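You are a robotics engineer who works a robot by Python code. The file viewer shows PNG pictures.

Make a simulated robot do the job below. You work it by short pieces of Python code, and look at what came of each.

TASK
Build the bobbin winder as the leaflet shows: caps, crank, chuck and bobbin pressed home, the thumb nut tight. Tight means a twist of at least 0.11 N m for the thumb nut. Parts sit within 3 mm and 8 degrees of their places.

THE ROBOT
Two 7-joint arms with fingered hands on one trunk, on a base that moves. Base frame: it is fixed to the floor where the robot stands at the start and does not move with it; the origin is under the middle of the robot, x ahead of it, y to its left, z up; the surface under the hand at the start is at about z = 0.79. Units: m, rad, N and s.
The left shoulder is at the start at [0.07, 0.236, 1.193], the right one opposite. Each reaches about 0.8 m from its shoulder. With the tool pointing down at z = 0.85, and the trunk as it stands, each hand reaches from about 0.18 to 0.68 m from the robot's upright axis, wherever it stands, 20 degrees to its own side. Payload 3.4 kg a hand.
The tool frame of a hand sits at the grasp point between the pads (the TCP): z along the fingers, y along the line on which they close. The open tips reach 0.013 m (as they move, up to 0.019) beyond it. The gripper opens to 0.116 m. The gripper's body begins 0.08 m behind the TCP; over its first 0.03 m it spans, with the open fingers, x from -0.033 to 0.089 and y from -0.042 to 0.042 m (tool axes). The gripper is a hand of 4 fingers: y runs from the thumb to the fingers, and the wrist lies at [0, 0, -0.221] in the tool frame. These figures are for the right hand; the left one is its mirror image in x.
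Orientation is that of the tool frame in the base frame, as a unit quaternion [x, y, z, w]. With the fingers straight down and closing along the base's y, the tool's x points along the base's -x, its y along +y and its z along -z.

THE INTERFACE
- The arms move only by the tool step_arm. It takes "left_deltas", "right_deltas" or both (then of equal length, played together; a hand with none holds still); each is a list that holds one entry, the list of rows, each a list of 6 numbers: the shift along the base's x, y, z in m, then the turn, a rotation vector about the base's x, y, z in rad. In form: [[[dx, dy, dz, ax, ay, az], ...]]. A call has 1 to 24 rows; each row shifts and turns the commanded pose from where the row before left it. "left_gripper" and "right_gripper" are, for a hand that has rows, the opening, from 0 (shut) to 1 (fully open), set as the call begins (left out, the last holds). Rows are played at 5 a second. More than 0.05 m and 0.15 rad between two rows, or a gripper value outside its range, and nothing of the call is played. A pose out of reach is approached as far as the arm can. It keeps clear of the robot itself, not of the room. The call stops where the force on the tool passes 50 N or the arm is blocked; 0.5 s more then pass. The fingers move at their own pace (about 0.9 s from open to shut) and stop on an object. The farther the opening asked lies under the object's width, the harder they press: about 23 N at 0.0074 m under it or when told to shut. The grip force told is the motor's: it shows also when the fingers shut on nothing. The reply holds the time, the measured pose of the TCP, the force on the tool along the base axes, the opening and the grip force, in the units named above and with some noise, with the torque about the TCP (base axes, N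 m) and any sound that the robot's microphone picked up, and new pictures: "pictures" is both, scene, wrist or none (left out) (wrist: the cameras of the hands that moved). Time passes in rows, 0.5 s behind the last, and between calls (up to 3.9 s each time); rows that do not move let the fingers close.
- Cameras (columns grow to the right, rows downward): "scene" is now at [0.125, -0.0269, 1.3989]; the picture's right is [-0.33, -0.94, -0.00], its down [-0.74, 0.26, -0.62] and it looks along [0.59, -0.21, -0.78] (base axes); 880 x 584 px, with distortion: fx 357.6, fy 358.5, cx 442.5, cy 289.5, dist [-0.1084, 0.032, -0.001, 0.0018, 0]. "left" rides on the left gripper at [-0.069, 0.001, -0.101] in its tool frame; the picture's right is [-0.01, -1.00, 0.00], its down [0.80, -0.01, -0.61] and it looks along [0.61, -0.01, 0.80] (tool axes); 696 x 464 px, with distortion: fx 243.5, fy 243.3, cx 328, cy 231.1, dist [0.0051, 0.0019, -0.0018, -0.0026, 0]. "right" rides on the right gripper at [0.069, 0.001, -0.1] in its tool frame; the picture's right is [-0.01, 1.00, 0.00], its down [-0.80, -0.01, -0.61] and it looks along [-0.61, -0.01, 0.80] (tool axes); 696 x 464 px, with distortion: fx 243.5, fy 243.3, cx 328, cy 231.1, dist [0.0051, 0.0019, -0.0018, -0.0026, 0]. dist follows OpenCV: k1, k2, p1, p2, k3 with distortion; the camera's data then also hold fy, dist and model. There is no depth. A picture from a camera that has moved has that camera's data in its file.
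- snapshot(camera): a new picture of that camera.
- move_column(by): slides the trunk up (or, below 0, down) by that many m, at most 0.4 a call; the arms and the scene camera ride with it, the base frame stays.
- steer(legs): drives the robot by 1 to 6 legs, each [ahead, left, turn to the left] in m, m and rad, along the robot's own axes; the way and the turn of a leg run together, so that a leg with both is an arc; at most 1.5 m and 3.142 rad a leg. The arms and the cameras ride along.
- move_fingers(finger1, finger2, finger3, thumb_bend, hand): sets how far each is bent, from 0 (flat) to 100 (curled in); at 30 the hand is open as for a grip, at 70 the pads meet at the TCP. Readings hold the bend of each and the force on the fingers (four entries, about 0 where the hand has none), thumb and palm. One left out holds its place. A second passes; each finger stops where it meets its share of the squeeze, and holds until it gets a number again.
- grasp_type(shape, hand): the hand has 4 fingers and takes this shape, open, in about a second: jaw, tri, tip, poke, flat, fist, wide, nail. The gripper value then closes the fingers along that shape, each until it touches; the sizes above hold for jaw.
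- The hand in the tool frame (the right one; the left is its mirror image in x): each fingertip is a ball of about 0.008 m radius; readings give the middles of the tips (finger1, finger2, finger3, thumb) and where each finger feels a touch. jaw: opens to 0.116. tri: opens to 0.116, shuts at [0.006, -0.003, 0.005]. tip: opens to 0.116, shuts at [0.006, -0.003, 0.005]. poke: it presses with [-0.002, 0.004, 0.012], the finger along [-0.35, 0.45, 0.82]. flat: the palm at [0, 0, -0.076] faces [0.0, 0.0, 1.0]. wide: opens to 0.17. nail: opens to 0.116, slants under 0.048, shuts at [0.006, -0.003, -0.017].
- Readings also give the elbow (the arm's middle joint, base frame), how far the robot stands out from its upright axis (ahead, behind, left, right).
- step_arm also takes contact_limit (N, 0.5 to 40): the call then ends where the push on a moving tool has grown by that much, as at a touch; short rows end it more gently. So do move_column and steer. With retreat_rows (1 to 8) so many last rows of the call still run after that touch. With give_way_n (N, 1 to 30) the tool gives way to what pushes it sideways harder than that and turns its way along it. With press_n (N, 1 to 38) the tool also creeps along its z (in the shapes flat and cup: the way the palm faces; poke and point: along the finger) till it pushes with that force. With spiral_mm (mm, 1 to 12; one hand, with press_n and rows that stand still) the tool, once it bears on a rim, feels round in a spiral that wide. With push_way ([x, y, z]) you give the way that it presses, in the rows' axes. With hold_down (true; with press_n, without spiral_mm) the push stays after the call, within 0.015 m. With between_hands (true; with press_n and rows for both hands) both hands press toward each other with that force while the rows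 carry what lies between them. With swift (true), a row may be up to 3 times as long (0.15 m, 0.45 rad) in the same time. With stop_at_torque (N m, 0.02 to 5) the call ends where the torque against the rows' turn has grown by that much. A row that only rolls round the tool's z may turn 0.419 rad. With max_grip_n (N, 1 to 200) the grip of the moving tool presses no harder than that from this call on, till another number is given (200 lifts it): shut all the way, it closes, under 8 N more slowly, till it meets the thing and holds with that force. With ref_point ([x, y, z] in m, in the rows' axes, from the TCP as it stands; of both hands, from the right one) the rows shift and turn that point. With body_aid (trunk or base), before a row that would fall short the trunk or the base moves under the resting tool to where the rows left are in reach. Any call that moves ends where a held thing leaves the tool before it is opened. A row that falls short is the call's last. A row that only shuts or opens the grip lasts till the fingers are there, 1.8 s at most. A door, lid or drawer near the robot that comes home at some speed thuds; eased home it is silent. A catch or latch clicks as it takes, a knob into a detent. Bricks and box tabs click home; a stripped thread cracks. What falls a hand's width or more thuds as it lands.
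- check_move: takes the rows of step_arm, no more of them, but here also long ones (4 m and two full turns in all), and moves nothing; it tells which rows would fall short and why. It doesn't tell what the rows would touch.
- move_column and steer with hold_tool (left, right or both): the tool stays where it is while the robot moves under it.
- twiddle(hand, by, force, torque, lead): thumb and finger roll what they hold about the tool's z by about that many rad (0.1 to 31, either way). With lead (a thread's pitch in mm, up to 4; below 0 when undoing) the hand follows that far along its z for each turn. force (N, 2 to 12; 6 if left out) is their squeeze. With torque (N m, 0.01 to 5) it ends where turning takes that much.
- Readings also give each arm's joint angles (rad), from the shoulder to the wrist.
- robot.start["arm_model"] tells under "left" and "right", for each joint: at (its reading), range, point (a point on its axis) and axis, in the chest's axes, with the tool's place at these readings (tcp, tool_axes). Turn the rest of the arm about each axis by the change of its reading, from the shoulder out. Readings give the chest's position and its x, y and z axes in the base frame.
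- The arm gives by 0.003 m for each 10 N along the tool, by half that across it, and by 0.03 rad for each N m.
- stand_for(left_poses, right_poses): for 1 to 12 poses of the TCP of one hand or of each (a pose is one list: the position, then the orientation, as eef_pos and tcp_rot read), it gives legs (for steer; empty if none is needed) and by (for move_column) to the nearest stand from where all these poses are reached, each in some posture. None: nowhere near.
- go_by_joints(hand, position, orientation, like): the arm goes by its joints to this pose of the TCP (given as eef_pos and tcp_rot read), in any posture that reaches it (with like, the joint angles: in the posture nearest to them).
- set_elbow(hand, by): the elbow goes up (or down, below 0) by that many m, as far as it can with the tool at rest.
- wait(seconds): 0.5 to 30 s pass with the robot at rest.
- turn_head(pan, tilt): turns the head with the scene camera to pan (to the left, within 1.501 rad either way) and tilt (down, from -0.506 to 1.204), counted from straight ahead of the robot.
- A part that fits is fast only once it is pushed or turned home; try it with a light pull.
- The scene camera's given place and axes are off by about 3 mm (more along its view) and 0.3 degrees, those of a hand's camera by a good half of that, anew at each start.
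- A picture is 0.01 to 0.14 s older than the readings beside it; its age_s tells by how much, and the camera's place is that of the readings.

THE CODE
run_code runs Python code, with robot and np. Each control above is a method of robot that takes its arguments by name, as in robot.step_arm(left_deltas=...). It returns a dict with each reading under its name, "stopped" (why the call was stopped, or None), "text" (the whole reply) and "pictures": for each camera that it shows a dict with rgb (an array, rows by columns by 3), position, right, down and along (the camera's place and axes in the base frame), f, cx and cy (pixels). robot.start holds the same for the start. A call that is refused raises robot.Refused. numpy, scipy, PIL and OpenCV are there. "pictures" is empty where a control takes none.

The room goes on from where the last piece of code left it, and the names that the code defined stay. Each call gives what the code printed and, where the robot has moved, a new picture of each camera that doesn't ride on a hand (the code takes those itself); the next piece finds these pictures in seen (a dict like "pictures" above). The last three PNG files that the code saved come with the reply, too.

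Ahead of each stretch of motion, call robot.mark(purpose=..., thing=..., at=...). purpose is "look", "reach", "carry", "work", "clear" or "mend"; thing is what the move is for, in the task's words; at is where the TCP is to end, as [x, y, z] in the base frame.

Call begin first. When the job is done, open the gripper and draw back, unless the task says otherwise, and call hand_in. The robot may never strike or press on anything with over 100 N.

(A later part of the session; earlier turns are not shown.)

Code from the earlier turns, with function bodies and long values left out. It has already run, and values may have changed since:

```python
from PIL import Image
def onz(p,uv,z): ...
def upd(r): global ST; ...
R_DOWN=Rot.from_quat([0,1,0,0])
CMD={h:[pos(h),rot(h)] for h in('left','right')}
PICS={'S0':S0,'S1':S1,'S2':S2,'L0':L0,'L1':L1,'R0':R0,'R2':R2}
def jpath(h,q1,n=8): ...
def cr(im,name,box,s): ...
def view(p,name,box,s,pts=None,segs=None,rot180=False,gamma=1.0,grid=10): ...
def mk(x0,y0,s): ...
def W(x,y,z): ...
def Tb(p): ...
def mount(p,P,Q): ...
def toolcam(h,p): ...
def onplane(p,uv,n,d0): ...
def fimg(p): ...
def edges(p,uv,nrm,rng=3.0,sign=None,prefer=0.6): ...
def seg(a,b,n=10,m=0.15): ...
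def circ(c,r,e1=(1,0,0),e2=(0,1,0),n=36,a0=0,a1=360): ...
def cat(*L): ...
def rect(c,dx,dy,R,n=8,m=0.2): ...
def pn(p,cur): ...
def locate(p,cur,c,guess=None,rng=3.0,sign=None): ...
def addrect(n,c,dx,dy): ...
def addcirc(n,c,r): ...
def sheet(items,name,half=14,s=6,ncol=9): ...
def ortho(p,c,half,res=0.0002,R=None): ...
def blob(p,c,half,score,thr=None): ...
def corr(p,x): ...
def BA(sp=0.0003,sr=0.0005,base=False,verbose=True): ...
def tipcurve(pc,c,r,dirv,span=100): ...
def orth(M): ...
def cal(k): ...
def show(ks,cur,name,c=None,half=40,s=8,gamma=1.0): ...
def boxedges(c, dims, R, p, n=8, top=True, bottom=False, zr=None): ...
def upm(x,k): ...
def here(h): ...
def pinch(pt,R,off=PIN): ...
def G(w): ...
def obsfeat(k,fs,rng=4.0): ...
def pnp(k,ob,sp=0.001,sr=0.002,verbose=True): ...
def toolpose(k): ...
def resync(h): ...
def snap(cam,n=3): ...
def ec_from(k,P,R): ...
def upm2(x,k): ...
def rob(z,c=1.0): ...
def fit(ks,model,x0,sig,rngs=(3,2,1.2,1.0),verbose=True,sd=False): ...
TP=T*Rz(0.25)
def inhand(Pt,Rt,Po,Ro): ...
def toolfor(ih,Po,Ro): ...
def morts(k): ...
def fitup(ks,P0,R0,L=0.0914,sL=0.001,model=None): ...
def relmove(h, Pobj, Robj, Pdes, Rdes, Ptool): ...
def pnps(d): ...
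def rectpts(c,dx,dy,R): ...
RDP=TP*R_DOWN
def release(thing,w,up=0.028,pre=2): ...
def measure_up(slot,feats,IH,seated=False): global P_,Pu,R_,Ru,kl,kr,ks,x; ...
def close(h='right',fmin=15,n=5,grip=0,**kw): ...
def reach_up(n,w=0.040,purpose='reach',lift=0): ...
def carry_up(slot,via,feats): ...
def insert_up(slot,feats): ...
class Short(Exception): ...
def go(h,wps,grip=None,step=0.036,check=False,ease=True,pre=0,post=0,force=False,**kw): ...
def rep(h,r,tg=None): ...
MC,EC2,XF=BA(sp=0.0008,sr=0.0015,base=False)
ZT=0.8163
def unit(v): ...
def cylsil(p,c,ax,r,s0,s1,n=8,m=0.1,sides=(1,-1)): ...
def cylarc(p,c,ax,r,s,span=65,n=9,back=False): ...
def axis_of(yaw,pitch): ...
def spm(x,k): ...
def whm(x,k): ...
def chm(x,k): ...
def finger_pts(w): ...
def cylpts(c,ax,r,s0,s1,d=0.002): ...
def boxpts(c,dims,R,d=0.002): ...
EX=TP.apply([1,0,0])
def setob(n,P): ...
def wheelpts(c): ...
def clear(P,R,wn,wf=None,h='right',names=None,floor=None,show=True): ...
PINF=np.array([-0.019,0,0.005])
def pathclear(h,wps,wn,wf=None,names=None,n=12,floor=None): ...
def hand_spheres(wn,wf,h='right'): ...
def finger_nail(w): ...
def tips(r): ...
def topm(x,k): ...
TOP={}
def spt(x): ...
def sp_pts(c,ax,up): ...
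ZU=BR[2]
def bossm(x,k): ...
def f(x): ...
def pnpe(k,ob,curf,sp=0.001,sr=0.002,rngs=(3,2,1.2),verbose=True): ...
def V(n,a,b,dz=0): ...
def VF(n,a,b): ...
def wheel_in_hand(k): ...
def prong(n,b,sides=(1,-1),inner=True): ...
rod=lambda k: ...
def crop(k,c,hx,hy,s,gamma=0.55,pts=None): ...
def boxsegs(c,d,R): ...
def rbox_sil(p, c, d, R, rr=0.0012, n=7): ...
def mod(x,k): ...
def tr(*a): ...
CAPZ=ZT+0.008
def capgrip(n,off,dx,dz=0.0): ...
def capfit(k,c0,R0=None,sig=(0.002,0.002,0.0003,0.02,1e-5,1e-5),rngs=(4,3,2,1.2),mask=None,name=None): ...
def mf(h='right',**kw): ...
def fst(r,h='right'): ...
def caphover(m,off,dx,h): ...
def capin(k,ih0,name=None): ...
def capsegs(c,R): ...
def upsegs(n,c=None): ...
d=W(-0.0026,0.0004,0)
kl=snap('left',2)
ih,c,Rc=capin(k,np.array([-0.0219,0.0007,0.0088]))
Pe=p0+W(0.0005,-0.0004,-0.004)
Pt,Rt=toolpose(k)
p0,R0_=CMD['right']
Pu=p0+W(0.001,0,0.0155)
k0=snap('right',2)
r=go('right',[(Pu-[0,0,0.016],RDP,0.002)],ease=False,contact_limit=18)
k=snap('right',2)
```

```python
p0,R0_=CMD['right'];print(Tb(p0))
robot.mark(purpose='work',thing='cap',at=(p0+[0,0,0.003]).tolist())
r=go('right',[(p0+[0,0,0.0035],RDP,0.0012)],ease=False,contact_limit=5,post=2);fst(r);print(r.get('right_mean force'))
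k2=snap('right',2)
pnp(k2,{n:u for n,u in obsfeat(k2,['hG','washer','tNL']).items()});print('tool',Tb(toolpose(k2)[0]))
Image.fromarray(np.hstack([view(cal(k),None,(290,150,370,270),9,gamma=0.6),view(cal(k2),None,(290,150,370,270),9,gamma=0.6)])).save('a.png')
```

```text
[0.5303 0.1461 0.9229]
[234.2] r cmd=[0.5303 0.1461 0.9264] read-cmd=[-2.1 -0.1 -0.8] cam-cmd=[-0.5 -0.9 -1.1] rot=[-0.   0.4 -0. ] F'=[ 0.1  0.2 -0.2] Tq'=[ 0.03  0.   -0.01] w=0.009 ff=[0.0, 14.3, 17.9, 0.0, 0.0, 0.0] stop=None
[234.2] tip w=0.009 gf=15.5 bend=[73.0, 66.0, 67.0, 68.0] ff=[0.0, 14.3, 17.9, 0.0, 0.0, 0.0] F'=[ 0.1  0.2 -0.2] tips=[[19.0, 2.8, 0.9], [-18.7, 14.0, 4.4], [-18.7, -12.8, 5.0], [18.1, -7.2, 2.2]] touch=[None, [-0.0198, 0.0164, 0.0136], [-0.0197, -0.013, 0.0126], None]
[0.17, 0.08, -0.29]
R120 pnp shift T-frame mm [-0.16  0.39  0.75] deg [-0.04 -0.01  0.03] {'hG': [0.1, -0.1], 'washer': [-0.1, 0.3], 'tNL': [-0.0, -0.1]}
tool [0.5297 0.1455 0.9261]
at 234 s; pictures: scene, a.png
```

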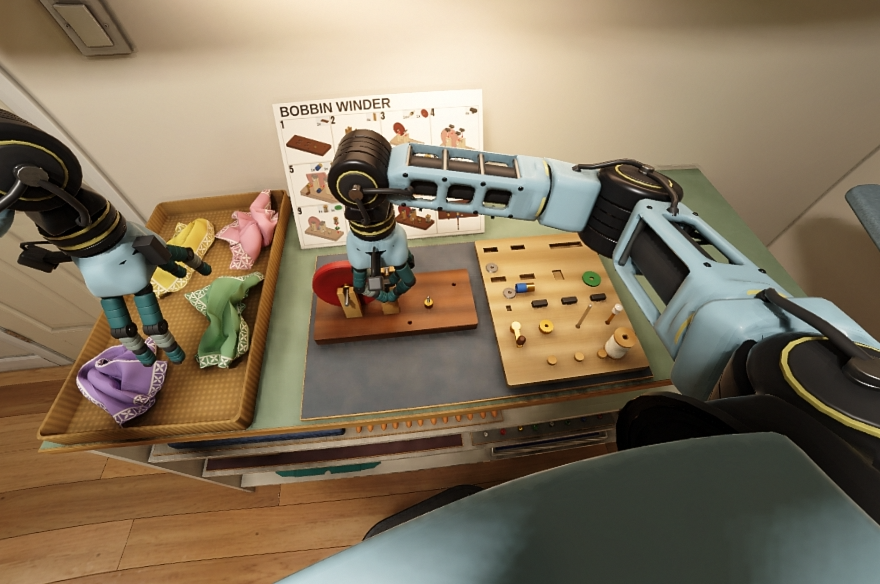

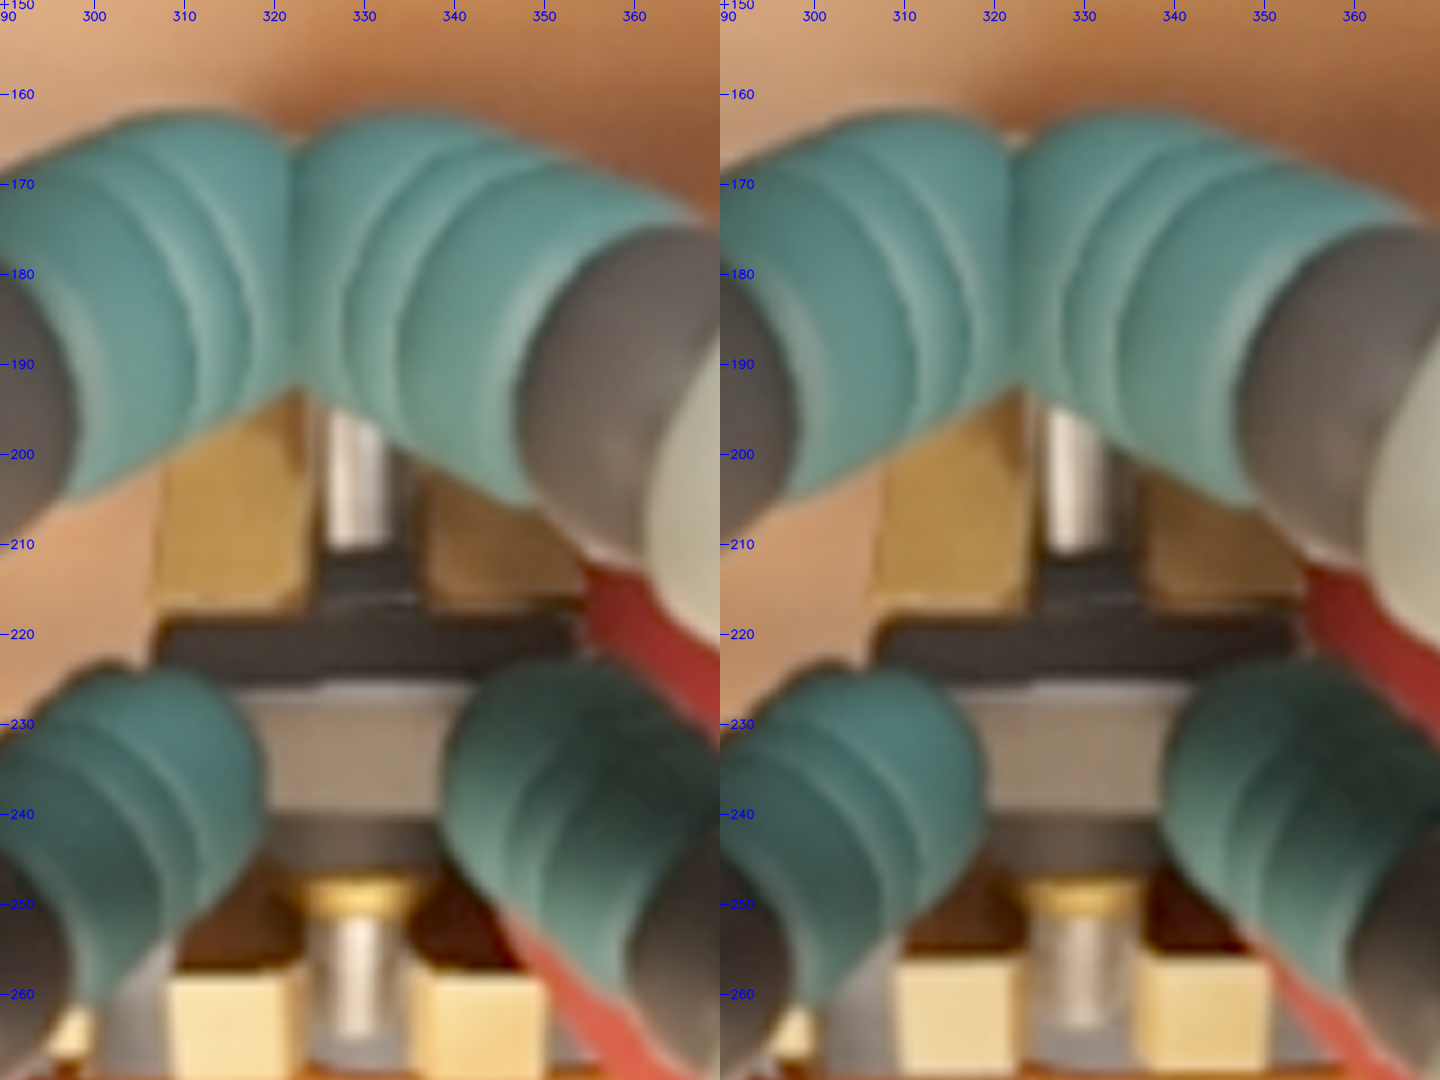

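```python
CAPD=(0.0117,0.0297,0.0095)
p0,R0_=CMD['right']
r=go('right',[(p0+W(-0.0007,0.0012,-0.005),RDP,0.0017)],ease=False,contact_limit=3)
p0,R0_=CMD['right']
up=p0+W(-0.003,0,0.012)
robot.mark(purpose='clear',thing='cap',at=up.tolist())
r=go('right',[(up,RDP,0.008)],grip=G(0.044),pre=2,ease=False)
PH=capgrip('cap2',PINF,-0.0015,0.022)
wps=[(W(0.520,0.06,0.94),RDP,0.04),(W(0.517,-0.115,0.895),RDP,0.04),(PH,RDP,0.025)]
print(pathclear('right',wps,0.044,names=['wheel','pin','gpin','crank','stud','spool']))
robot.mark(purpose='reach',thing='cap',at=PH.tolist())
r=go('right',wps,post=1)
def caphov(n,feats,off,dx):
    k=snap('right',2);pnp(k,obsfeat(k,feats))
    Pt,Rt=toolpose(k);c0=XF[n].copy();c0[2]=ZT+CAPD[2]/2
    c,Rc=capfit(k,c0,name='a.png');print('cap',Tb(c),np.degrees((TP.inv()*Rc).as_rotvec()),'tool',Tb(Pt))
    Image.fromarray(PICS[k]['rgb']).resize((1392,928),Image.LANCZOS).save('b.png')
    return pinch(np.r_[c[:2],CAPZ]+EX*dx,RDP,off),Pt,k
Pd,Pt,k=caphov('cap2',['cap2','felt','washer2','nut','hG','tNR','tFR'],PINF,-0.0015);print('move',Tb(Pd-Pt))
```

```text
[235.7] r cmd=[0.5296 0.1473 0.9214] read-cmd=[-1.7 -1.5  1.4] cam-cmd=[-1.7 -0.7  2.1] rot=[0.  0.3 0. ] F'=[ 0.1 -1.2  0.6] Tq'=[-0.1  -0.03 -0.04] w=0.009 ff=[0.0, 13.9, 19.8, 0.1, 0.0, 0.0] stop=stopped in row 4 (right hand): the force on the tool changed by as muc
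[237.8] r cmd=[0.5249 0.1463 0.9352] read-cmd=[ 0.9  0.4 -0.5] cam-cmd=[ 1.8  0.2 -0.8] rot=[-0.   0.4  0. ] F'=[ 0.1 -1.  -0.2] Tq'=[-0.02  0.01  0.  ] w=0.0433 ff=[0.1, 0.0, 0.0, 0.1, 0.1, 0.0] stop=None
{'wheel': 11.2, 'pin': 3.0}
[241.1] r cmd=[ 0.5146 -0.1343  0.8513] read-cmd=[ 0.1 -0.4 -2.5] cam-cmd=[ 1.7 -0.1 -1.4] rot=[0.  0.4 0.1] F'=[ 0.2 -0.1 -0.2] Tq'=[-0.02 -0.01  0.01] w=0.0433 ff=[0.0, 0.1, 0.0, 0.1, 0.1, 0.1] stop=None
R121 pnp shift T-frame mm [ 0.   -0.01 -0.57] deg [ 0.05 -0.07  0.1 ] {'cap2': [-1.3, -0.7], 'felt': [6.4, -0.1], 'washer2': [0.7, -0.4], 'nut': [0.1, 0.1], 'tNR': [-0.4, 0.9], 'tFR': [-0.1, 0.7]}
med res px 0.27 n 37 sd 
cap [ 0.5353 -0.1336  0.8209] [ 0.     -0.     -0.0018] tool [ 0.5164 -0.1342  0.8494]
move [-0.0016  0.0005 -0.0201]
at 241 s; pictures: scene, a.png, b.png
```

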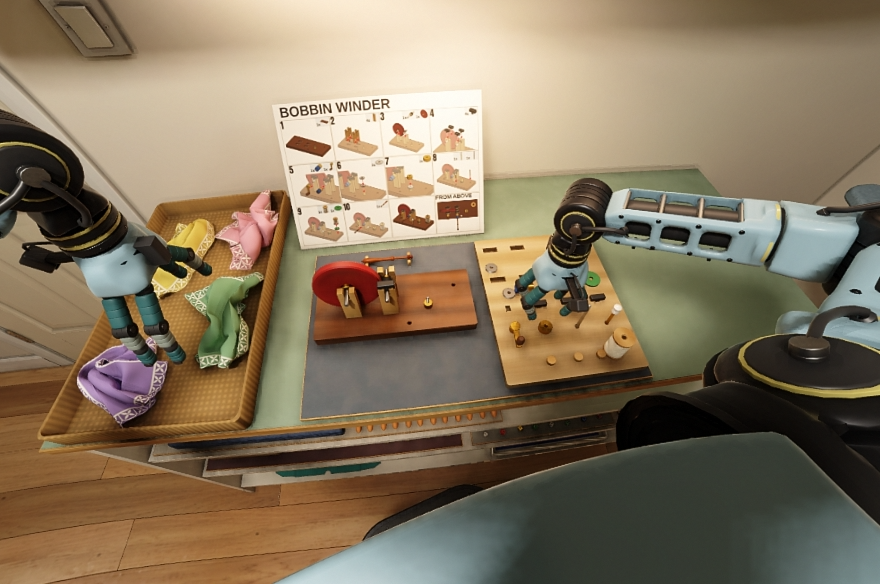

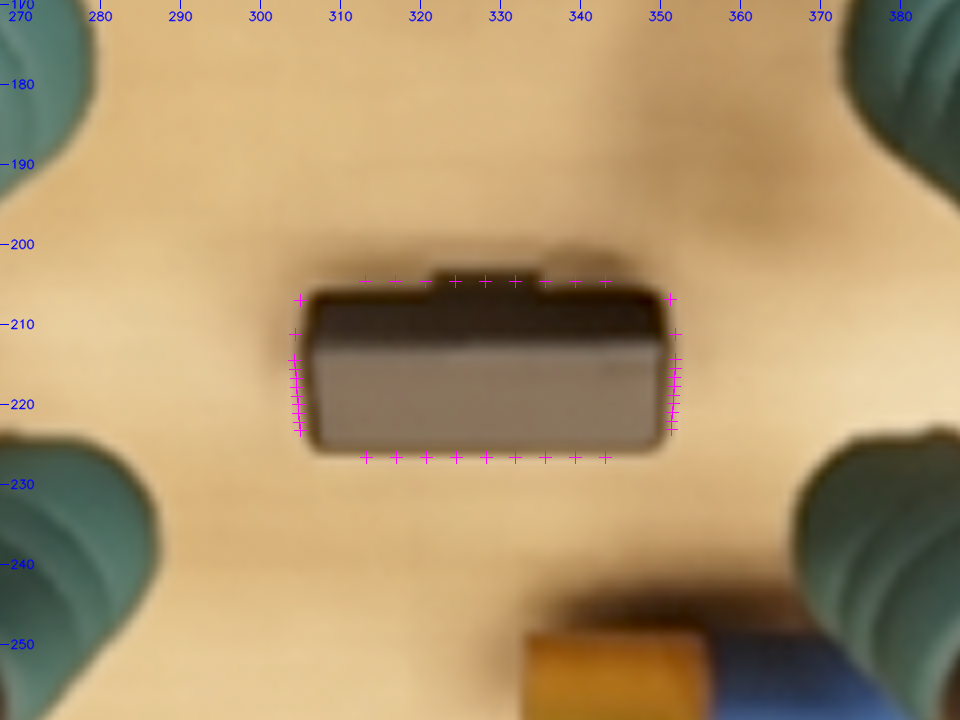

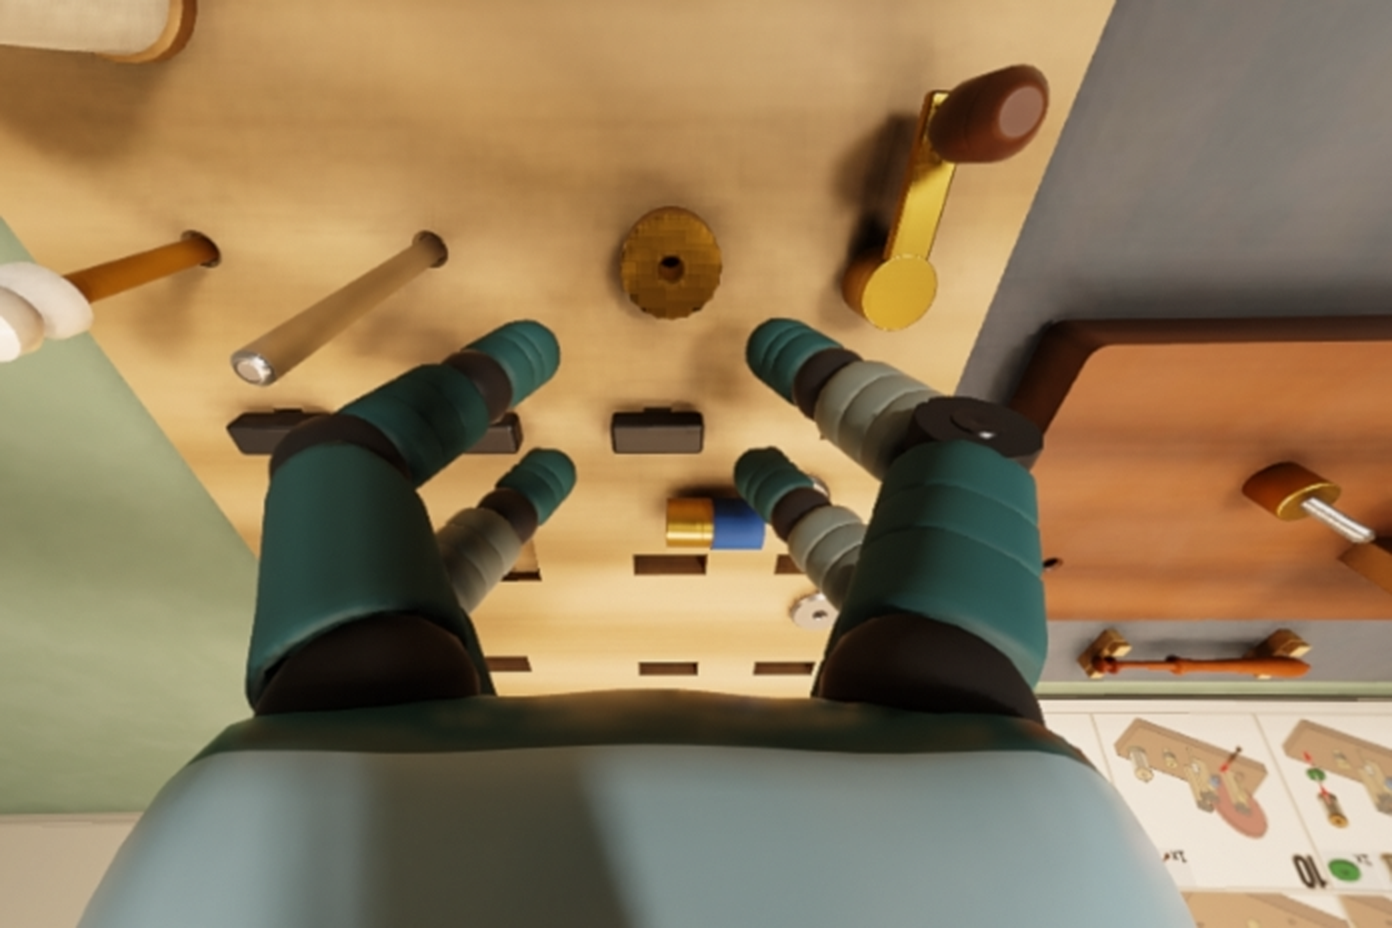

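```python
CAPD=(0.0117,0.0297,0.0082)
kl=snap('left',4);ks=snap('scene',4)
pnps({ks:['hS','hG','boss','tFL','washer2']})
c=W(0.550,0.1474,ZU+0.004)
sg=capsegs(c,TP)[:6]+upsegs('mNR')+upsegs('mFR')+upsegs('mNL')
Image.fromarray(np.vstack([np.hstack([view(cal(kl),None,(365,270,425,330),14,gamma=0.7),view(cal(ks),None,(355,258,415,318),14,gamma=0.7)]),
  np.hstack([view(cal(kl),None,(365,270,425,330),14,gamma=0.7,segs=sg),view(cal(ks),None,(355,258,415,318),14,gamma=0.7,segs=sg)])])).save('a.png')
view(cal('R121'),'b.png',(290,185,370,245),14,gamma=0.45);None
```

```text
at 241 s; pictures: a.png, b.png
```

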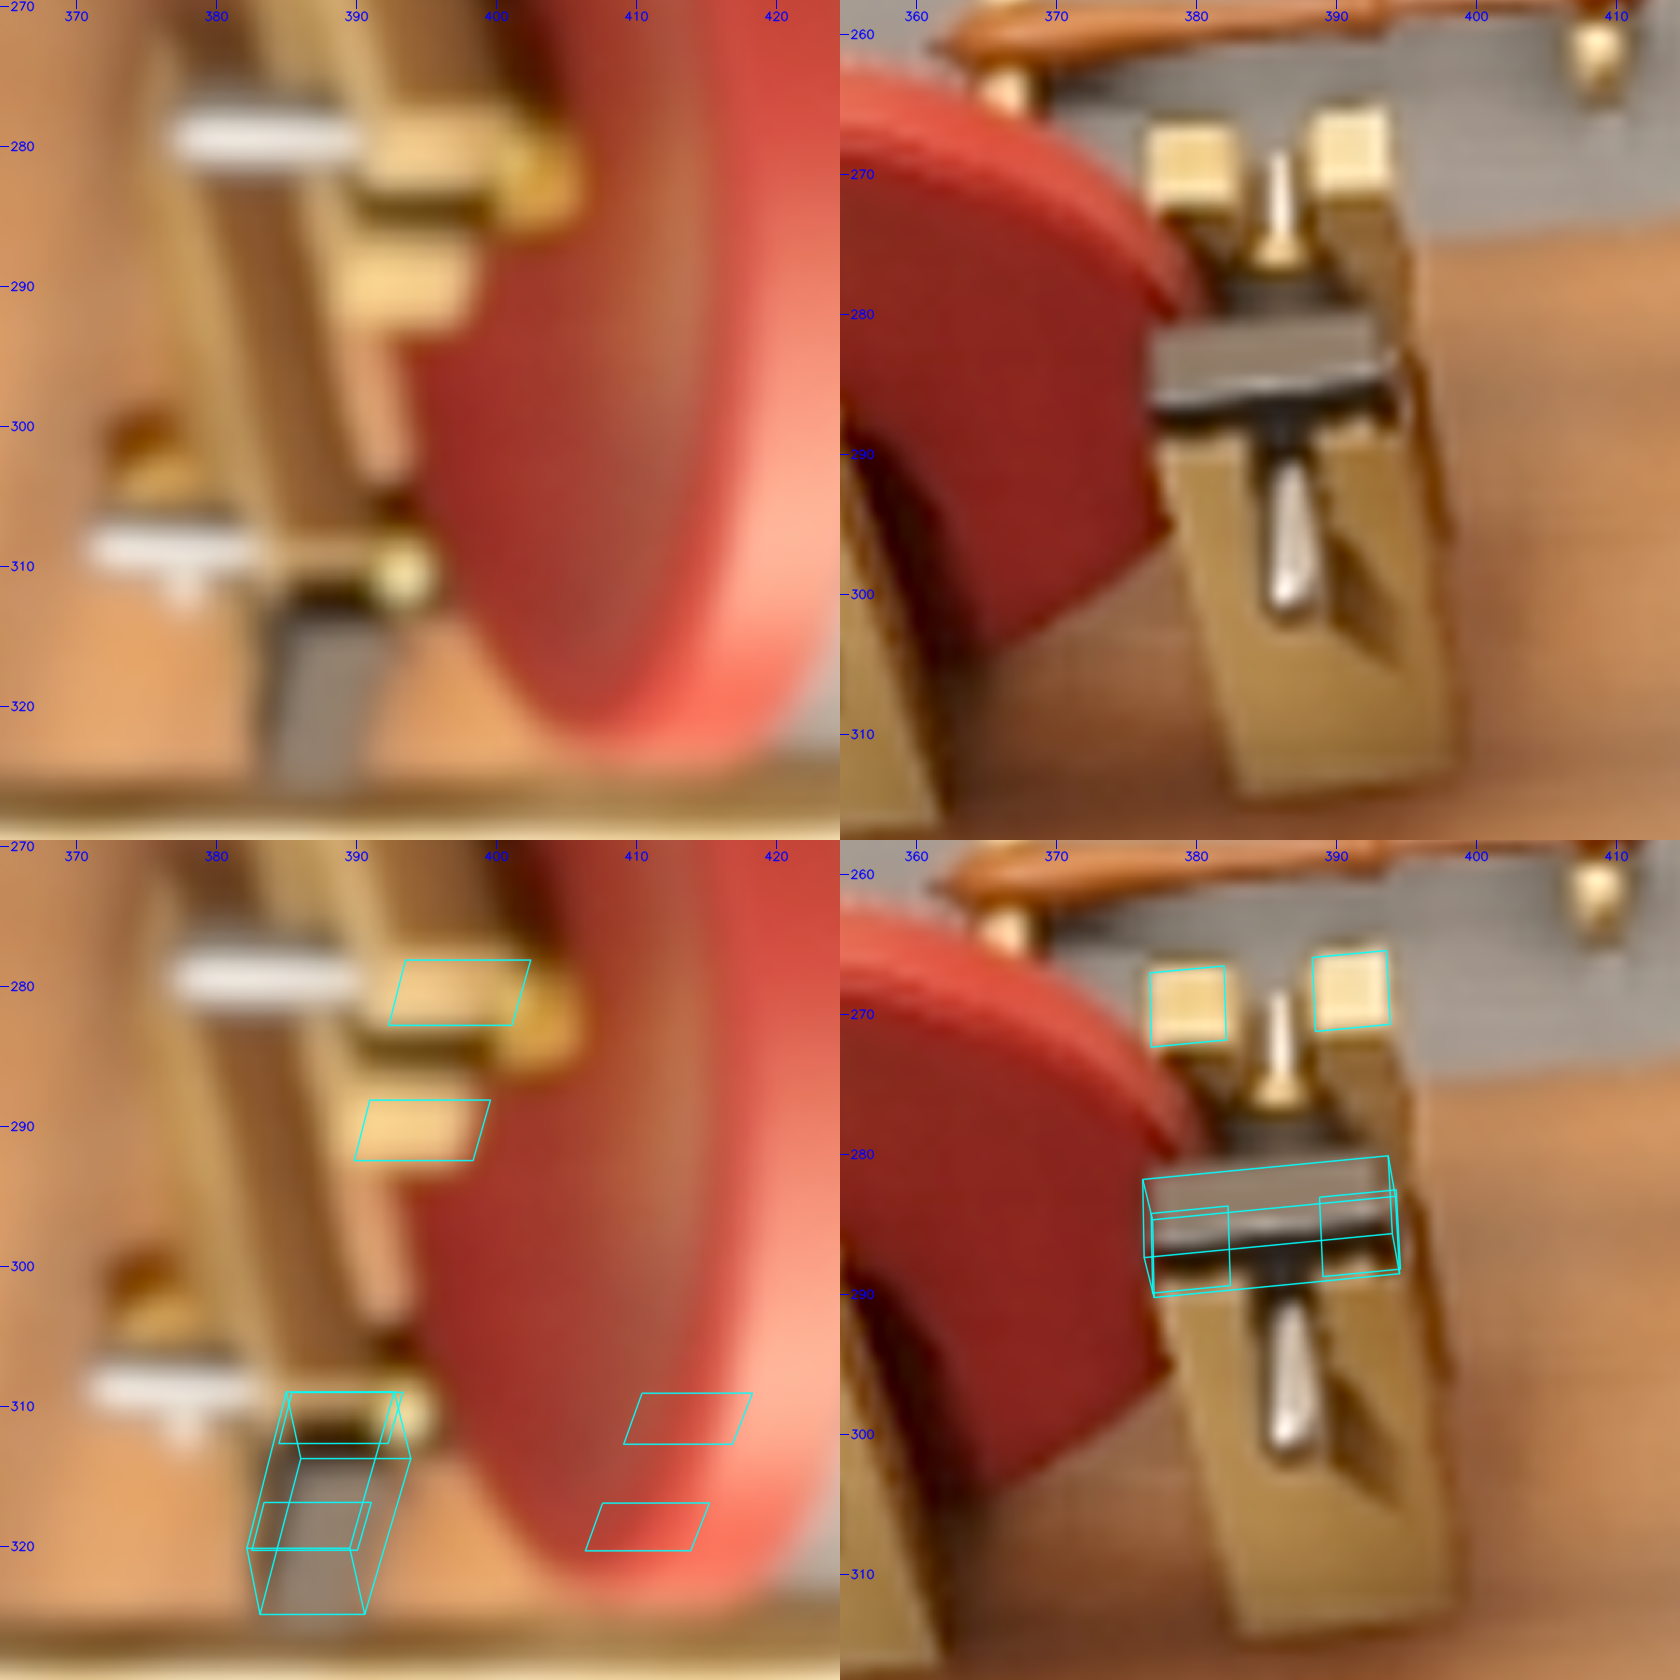

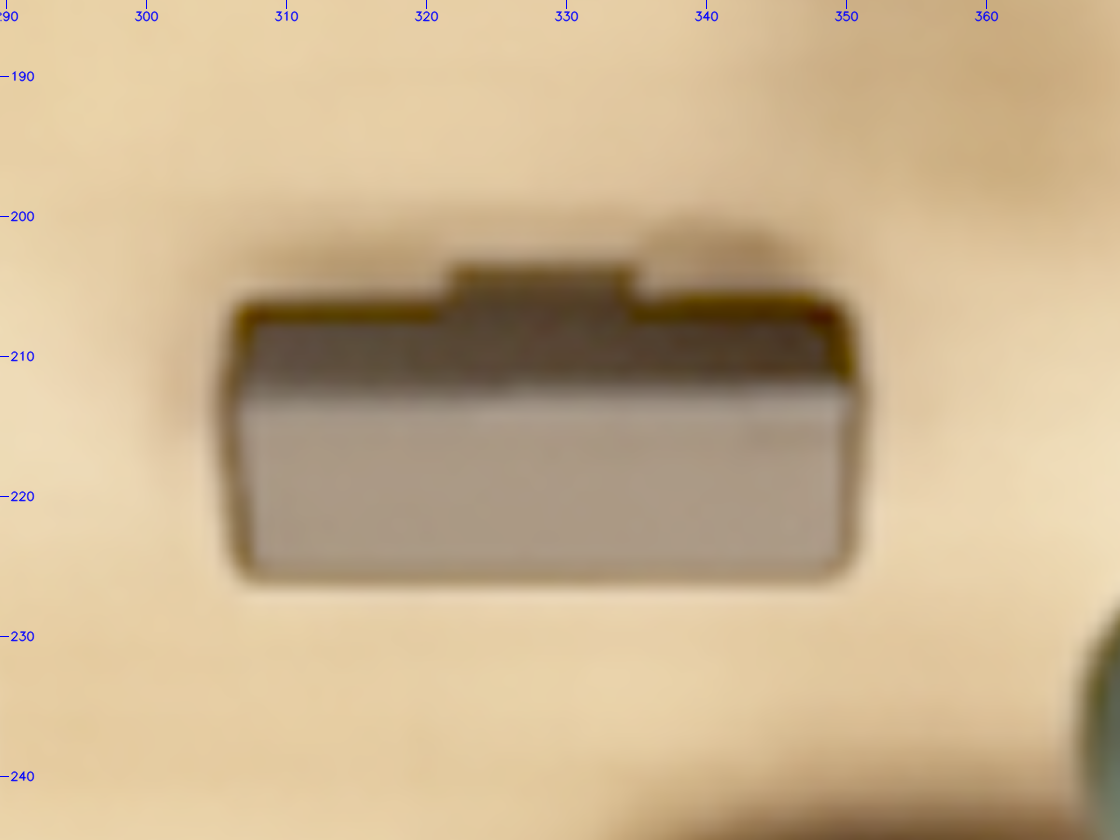

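```python
p0,R0_=CMD['right']
Pg=p0+(Pd-Pt)+[0,0,0.0015]
robot.mark(purpose='reach',thing='cap',at=Pg.tolist())
r=go('right',[(Pg+[0,0,0.009],RDP,0.006),(Pg,RDP,0.003)],grip=G(0.035),ease=False,contact_limit=2.5);fst(r)
k=snap('right',1);pnp(k,obsfeat(k,['washer2','nut','tNR','tFR']));print('tool',Tb(toolpose(k)[0]),'want',Tb(Pd))
r=upd(robot.move_fingers(hand='right',finger2=70,finger3=70));fst(r)
k=snap('right',1);view(cal(k),'b.png',(230,130,430,290),6,gamma=0.7);None
```

```text
[242.7] r cmd=[ 0.513  -0.1338  0.8327] read-cmd=[ 1.3 -0.7 -1.3] cam-cmd=[ 2.7  0.9 -0.1] rot=[0.1 0.4 0. ] F'=[ 0.3 -0.8 -0.4] Tq'=[-0.01  0.06 -0.01] w=0.0347 ff=[0.0, 0.0, 0.1, 0.0, 0.0, 0.1] stop=None
[242.7] tip w=0.0347 gf=0.0 bend=[58.0, 58.0, 58.0, 58.0] ff=[0.0, 0.0, 0.1, 0.0, 0.0, 0.1] F'=[ 0.3 -0.8 -0.4] tips=[[19.1, 26.0, 4.8], [-18.3, 25.0, 5.0], [-18.7, -24.8, 5.6], [17.8, -25.8, 5.3]] touch=None
R124 pnp shift T-frame mm [-0.21  0.53 -0.42] deg [-0.02 -0.03 -0.02] {'washer2': [-0.5, -0.2], 'nut': [0.1, -0.0], 'tNR': [0.2, -0.1], 'tFR': [0.1, 5.4]}
tool [ 0.5155 -0.1325  0.8322] want [ 0.5148 -0.1337  0.8293]
[243.6] fingers w=0.036 gf=4.0 bend=[58.0, 61.0, 60.0, 58.0] ff=[0.1, 4.4, 4.6, 0.1, 0.0, 0.0] F'=[-0.5 -0.5  2.3] tips=[[19.1, 26.0, 4.8], [-18.5, 20.5, 7.6], [-18.5, -22.1, 8.1], [17.8, -25.8, 5.3]] touch=[None, [-0.0194, 0.0141, 0.0075], [-0.019, -0.0157, 0.0077], None]
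at 244 s; pictures: scene, b.png
```

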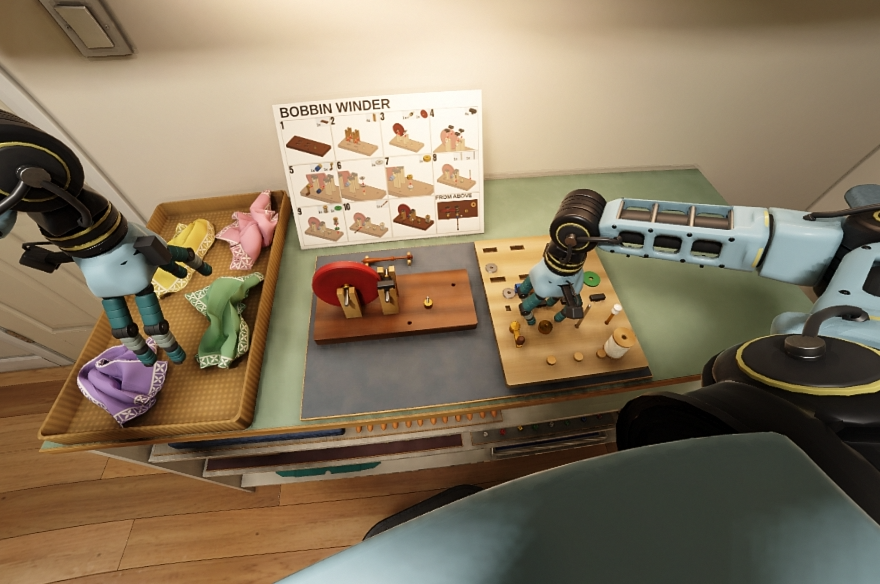

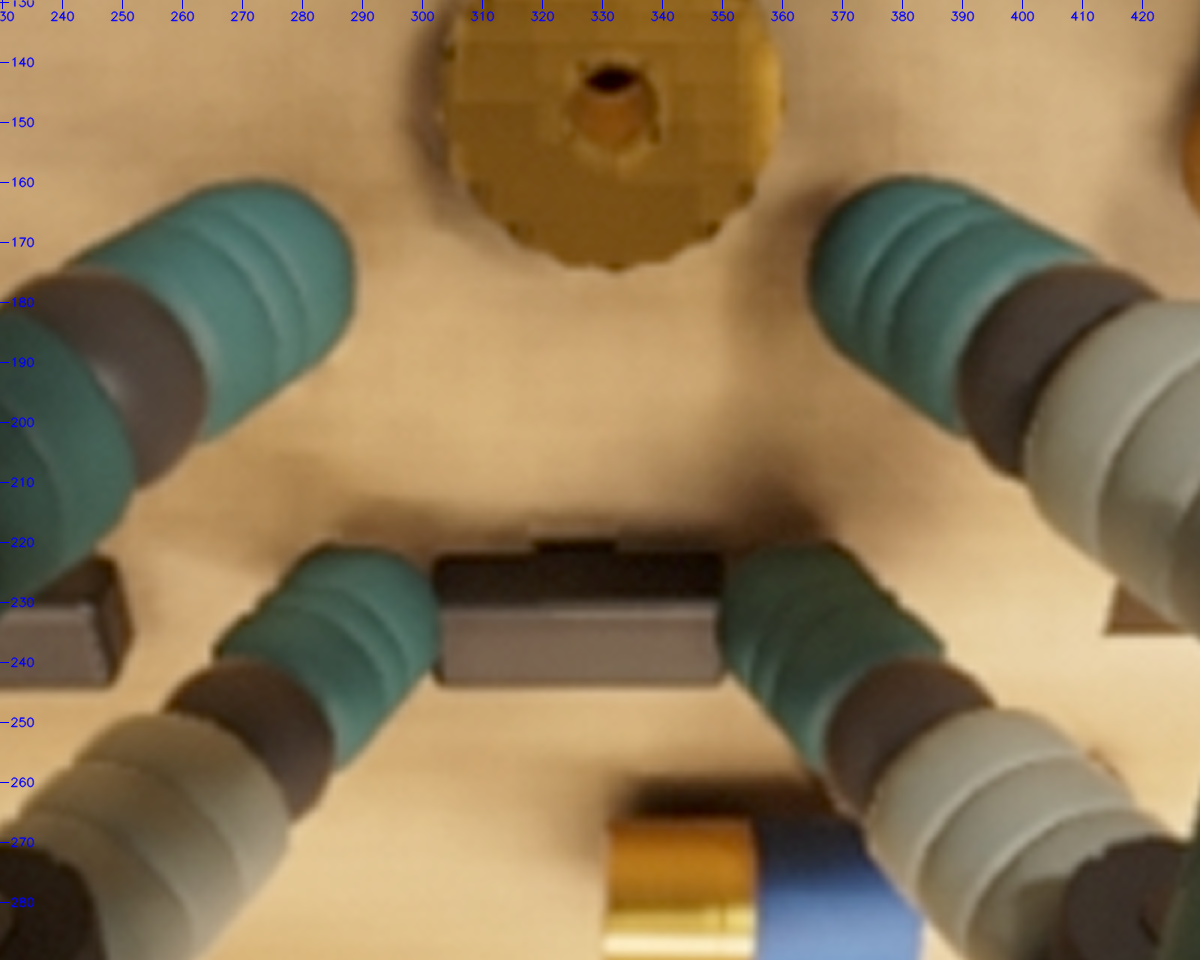

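```python
p0,R0_=CMD['right']
PH=caphover('mNL',PINF,-0.002,0.018)
robot.mark(purpose='carry',thing='cap',at=PH.tolist())
r=go('right',[(p0+[0,0,0.015],RDP,0.005)],ease=False);fst(r)
r=go('right',[(p0+W(0.002,0.002,0.045),RDP,0.006)],ease=False,grip=G(0.018));fst(r)
k=snap('right',1);view(cal(k),'a.png',(230,130,430,290),6,gamma=0.7)
ff=r['right_finger forces']
if ff[1]>5 and ff[2]>5:
    wps=[(W(0.517,-0.09,0.905),RDP,0.03),(W(0.520,0.05,0.95),RDP,0.04),(PH+W(-0.008,-0.02,0.012),RDP,0.04),(PH,RDP,0.01)]
    print(pathclear('right',wps,0.0,0.027,names=['wheel','mNR','mFR','spin','stud','crank','pin']))
    r=go('right',wps,post=1);fst(r)
    kr=snap('right');kl=snap('left');print(kr,kl)
    Image.fromarray(PICS[kr]['rgb']).resize((1392,928),Image.LANCZOS).save('b.png')
    view(cal(kl),'c.png',(350,250,440,350),9)
```

```text
[244.8] r cmd=[ 0.513  -0.1338  0.8477] read-cmd=[ 0.8  1.3 -1.6] cam-cmd=[1.  0.9 0. ] rot=[0.1 0.4 0.1] F'=[0.6 0.8 0. ] Tq'=[-0.03  0.02 -0.02] w=0.036 ff=[0.0, 4.3, 4.3, 0.0, 0.1, 0.0] stop=None
[244.8] fingers w=0.036 gf=4.5 bend=[58.0, 61.0, 60.0, 58.0] ff=[0.0, 4.3, 4.3, 0.0, 0.1, 0.0] F'=[0.6 0.8 0. ] tips=[[19.1, 26.0, 4.8], [-18.5, 20.5, 7.6], [-18.5, -22.1, 8.1], [17.8, -25.8, 5.3]] touch=[None, [-0.0188, 0.0139, 0.0084], [-0.0192, -0.0161, 0.0081], None]
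[246.6] r cmd=[ 0.515  -0.1318  0.8777] read-cmd=[ 0.5  1.9 -2. ] cam-cmd=[0.9 0.  0.1] rot=[ 0.1  0.3 -0. ] F'=[ 0.   0.4 -0.3] Tq'=[ 0.04  0.01 -0.01] w=0.0205 ff=[0.0, 5.9, 6.0, 0.0, 0.0, 0.0] stop=None
[246.6] tip w=0.0205 gf=0.1 bend=[64.0, 61.0, 61.0, 64.0] ff=[0.0, 5.9, 6.0, 0.0, 0.0, 0.0] F'=[ 0.   0.4 -0.3] tips=[[19.4, 17.7, 4.9], [-18.9, 20.7, 4.4], [-18.7, -21.5, 4.8], [18.0, -17.2, 5.1]] touch=[None, [-0.019, 0.0148, 0.0044], [-0.0186, -0.015, 0.0055], None]
{'wheel': 5.9}
[251.2] r cmd=[0.5297 0.2167 0.9304] read-cmd=[ 1.3  0.8 -1.7] cam-cmd=[ 3.  -0.3 -0.9] rot=[ 0.1  0.2 -0. ] F'=[-0.8 -0.1 -0.1] Tq'=[-0.    0.03 -0.01] w=0.0187 ff=[0.0, 20.7, 20.7, 0.0, 0.0, 0.0] stop=None
[251.2] tip w=0.0187 gf=0.2 bend=[64.0, 62.0, 62.0, 64.0] ff=[0.0, 20.7, 20.7, 0.0, 0.0, 0.0] F'=[-0.8 -0.1 -0.1] tips=[[19.4, 17.7, 4.9], [-18.5, 20.0, 4.4], [-19.2, -20.8, 5.3], [18.0, -17.2, 5.1]] touch=[None, [-0.0192, 0.0154, 0.0042], [-0.0183, -0.0148, 0.0057], None]
R127 L128
at 251 s; pictures: scene, a.png, b.png, c.png
```

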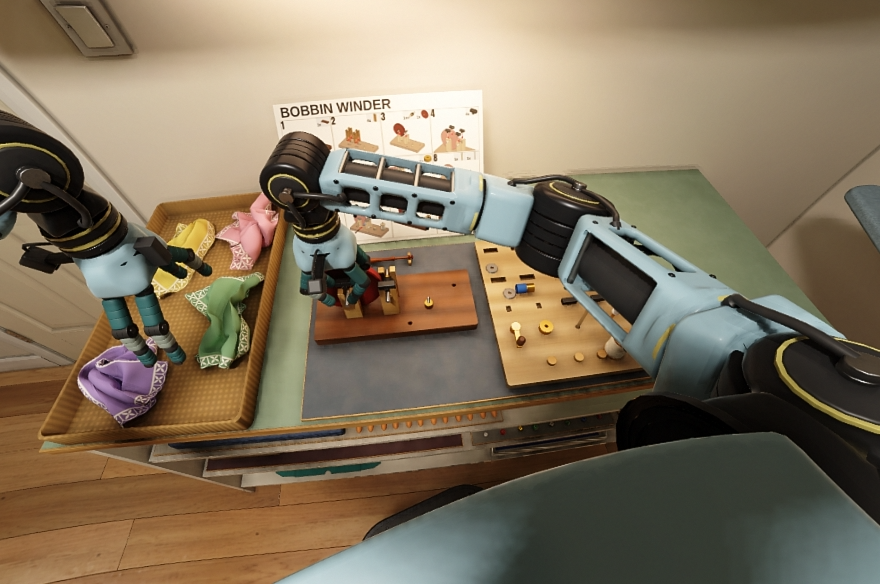

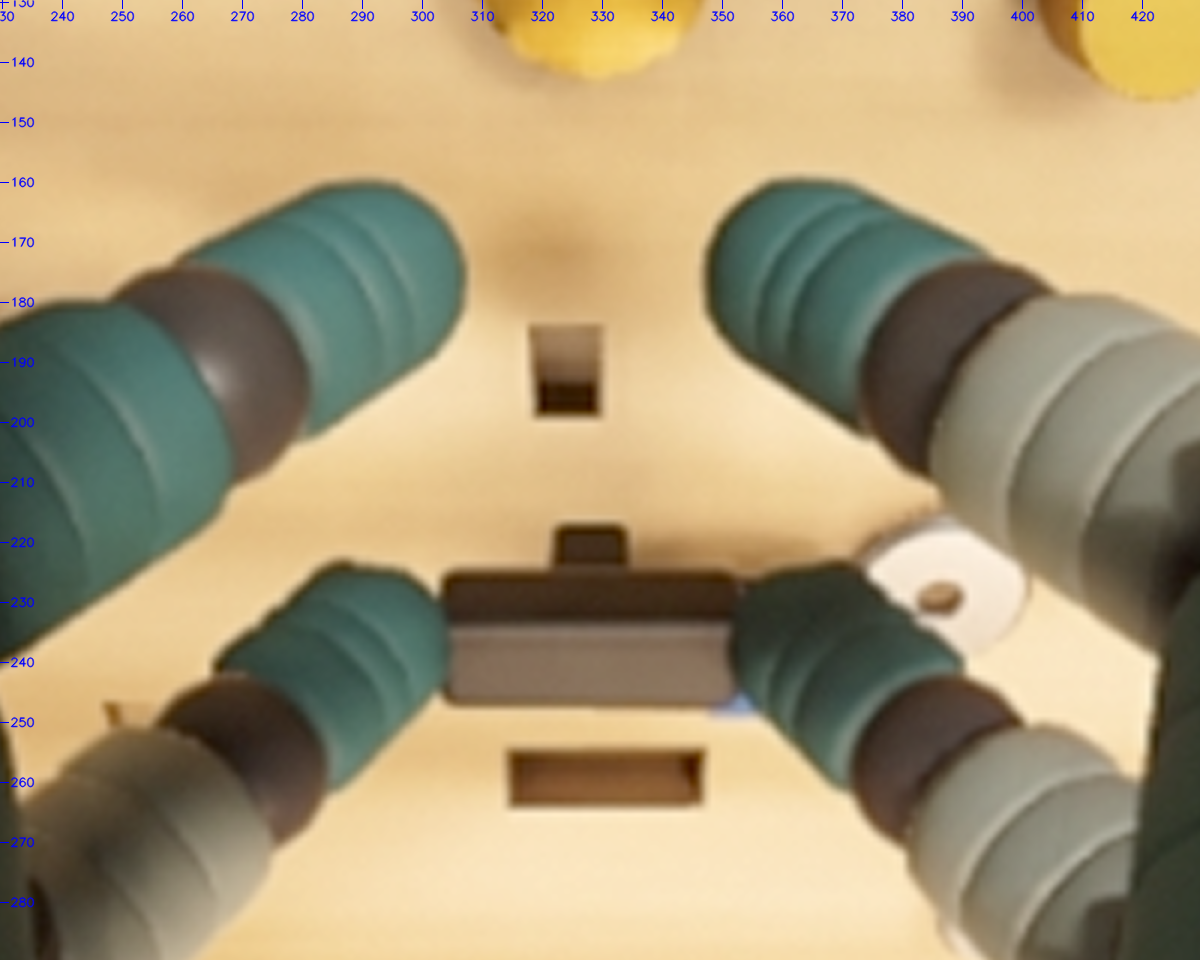

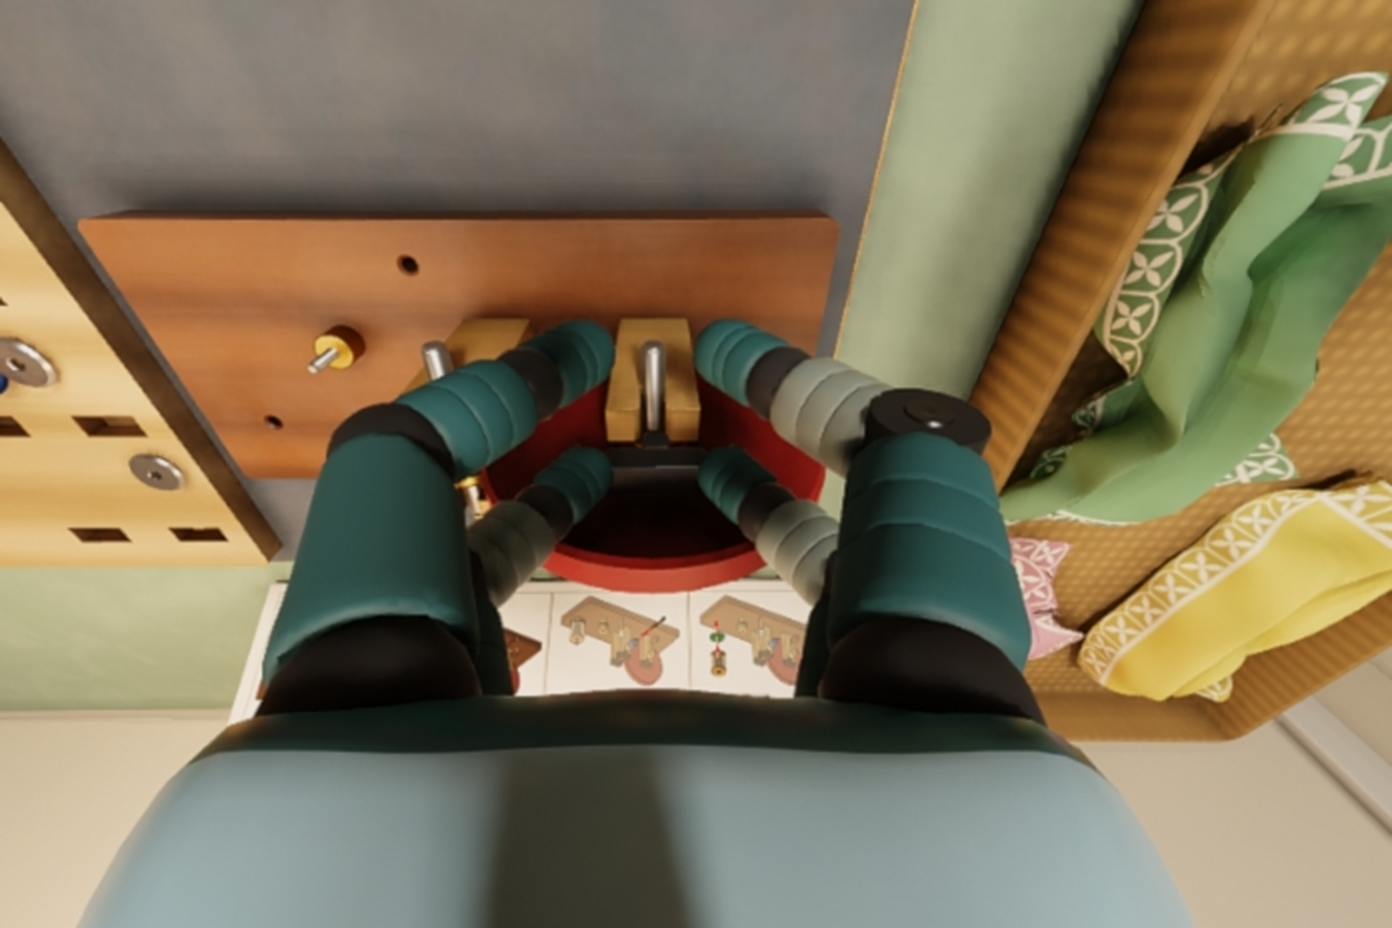

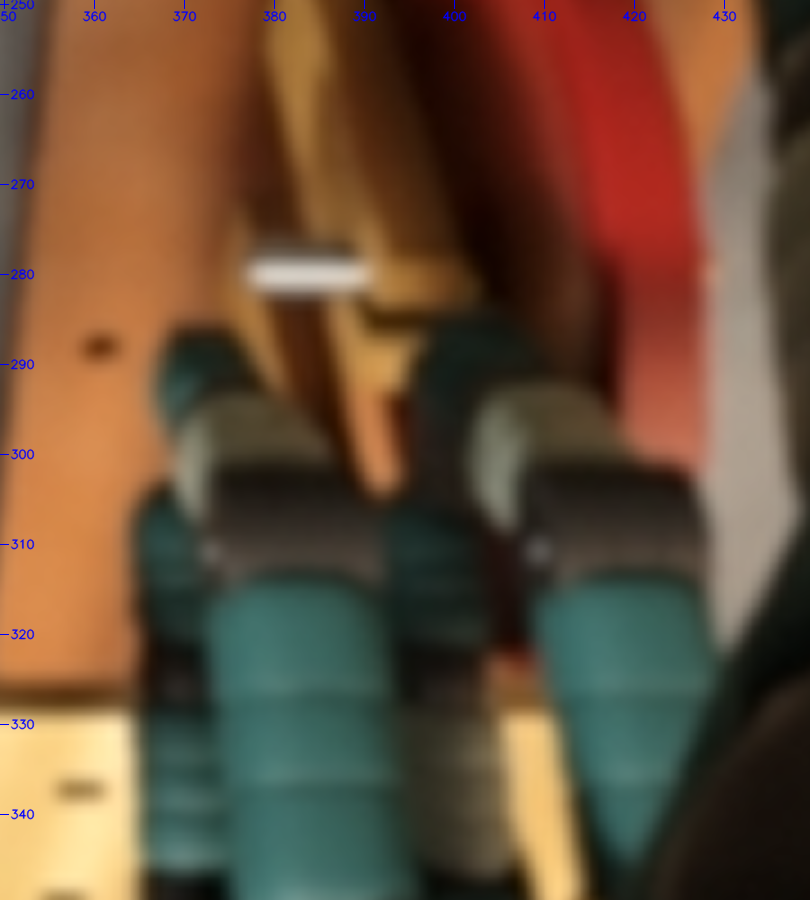

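```python
k='R127'
pnp(k,obsfeat(k,['hG','hS','boss','washer2','tNL','tFL']))
Pt,Rt=toolpose(k);print('tool',Tb(Pt))
def topfit(k,n,ab=None):
    x=fit([k],lambda x,k_:(lambda cur:cur)(topm(np.r_[x[:2],TOP[n][2],TOP[n][3:6]],k_)),TOP[n][:2],[0.002,0.002]);return x
x=topfit(k,'mNL');print('top',x)
ih=np.array([-0.0205,0.0,0.0075]);c=Pt+Rt.apply(ih);Rc=Rt*R_DOWN.inv();print('cap',Tb(c))
Image.fromarray(np.hstack([view(cal(k),None,(285,180,375,270),10,gamma=0.45,segs=capsegs(c,Rc)+upsegs('mNL',W(*x,ZU))),view(cal(k),None,(285,180,375,270),10,gamma=0.45)])).save('a.png')
p=cal('R126');P6,R6=toolpose('R126');c6=P6+R6.apply(ih)
view(p,'b.png',(285,200,375,270),12,gamma=0.6,segs=capsegs(c6,R6*R_DOWN.inv()));None
```

```text
R127 pnp shift T-frame mm [-0.4   0.44  0.46] deg [-0.05 -0.03 -0.01] {'hG': [0.1, -0.3], 'hS': [0.2, 0.0], 'boss': [-0.0, 0.1], 'washer2': [-0.0, 0.3], 'tNL': [0.0, 0.1], 'tFL': [-0.3, -0.2]}
tool [0.5323 0.2168 0.9301]
med res px 0.16 n 23 sd 
top [0.5501 0.2158]
cap [0.5528 0.2169 0.9225]
at 251 s; pictures: a.png, b.png
```

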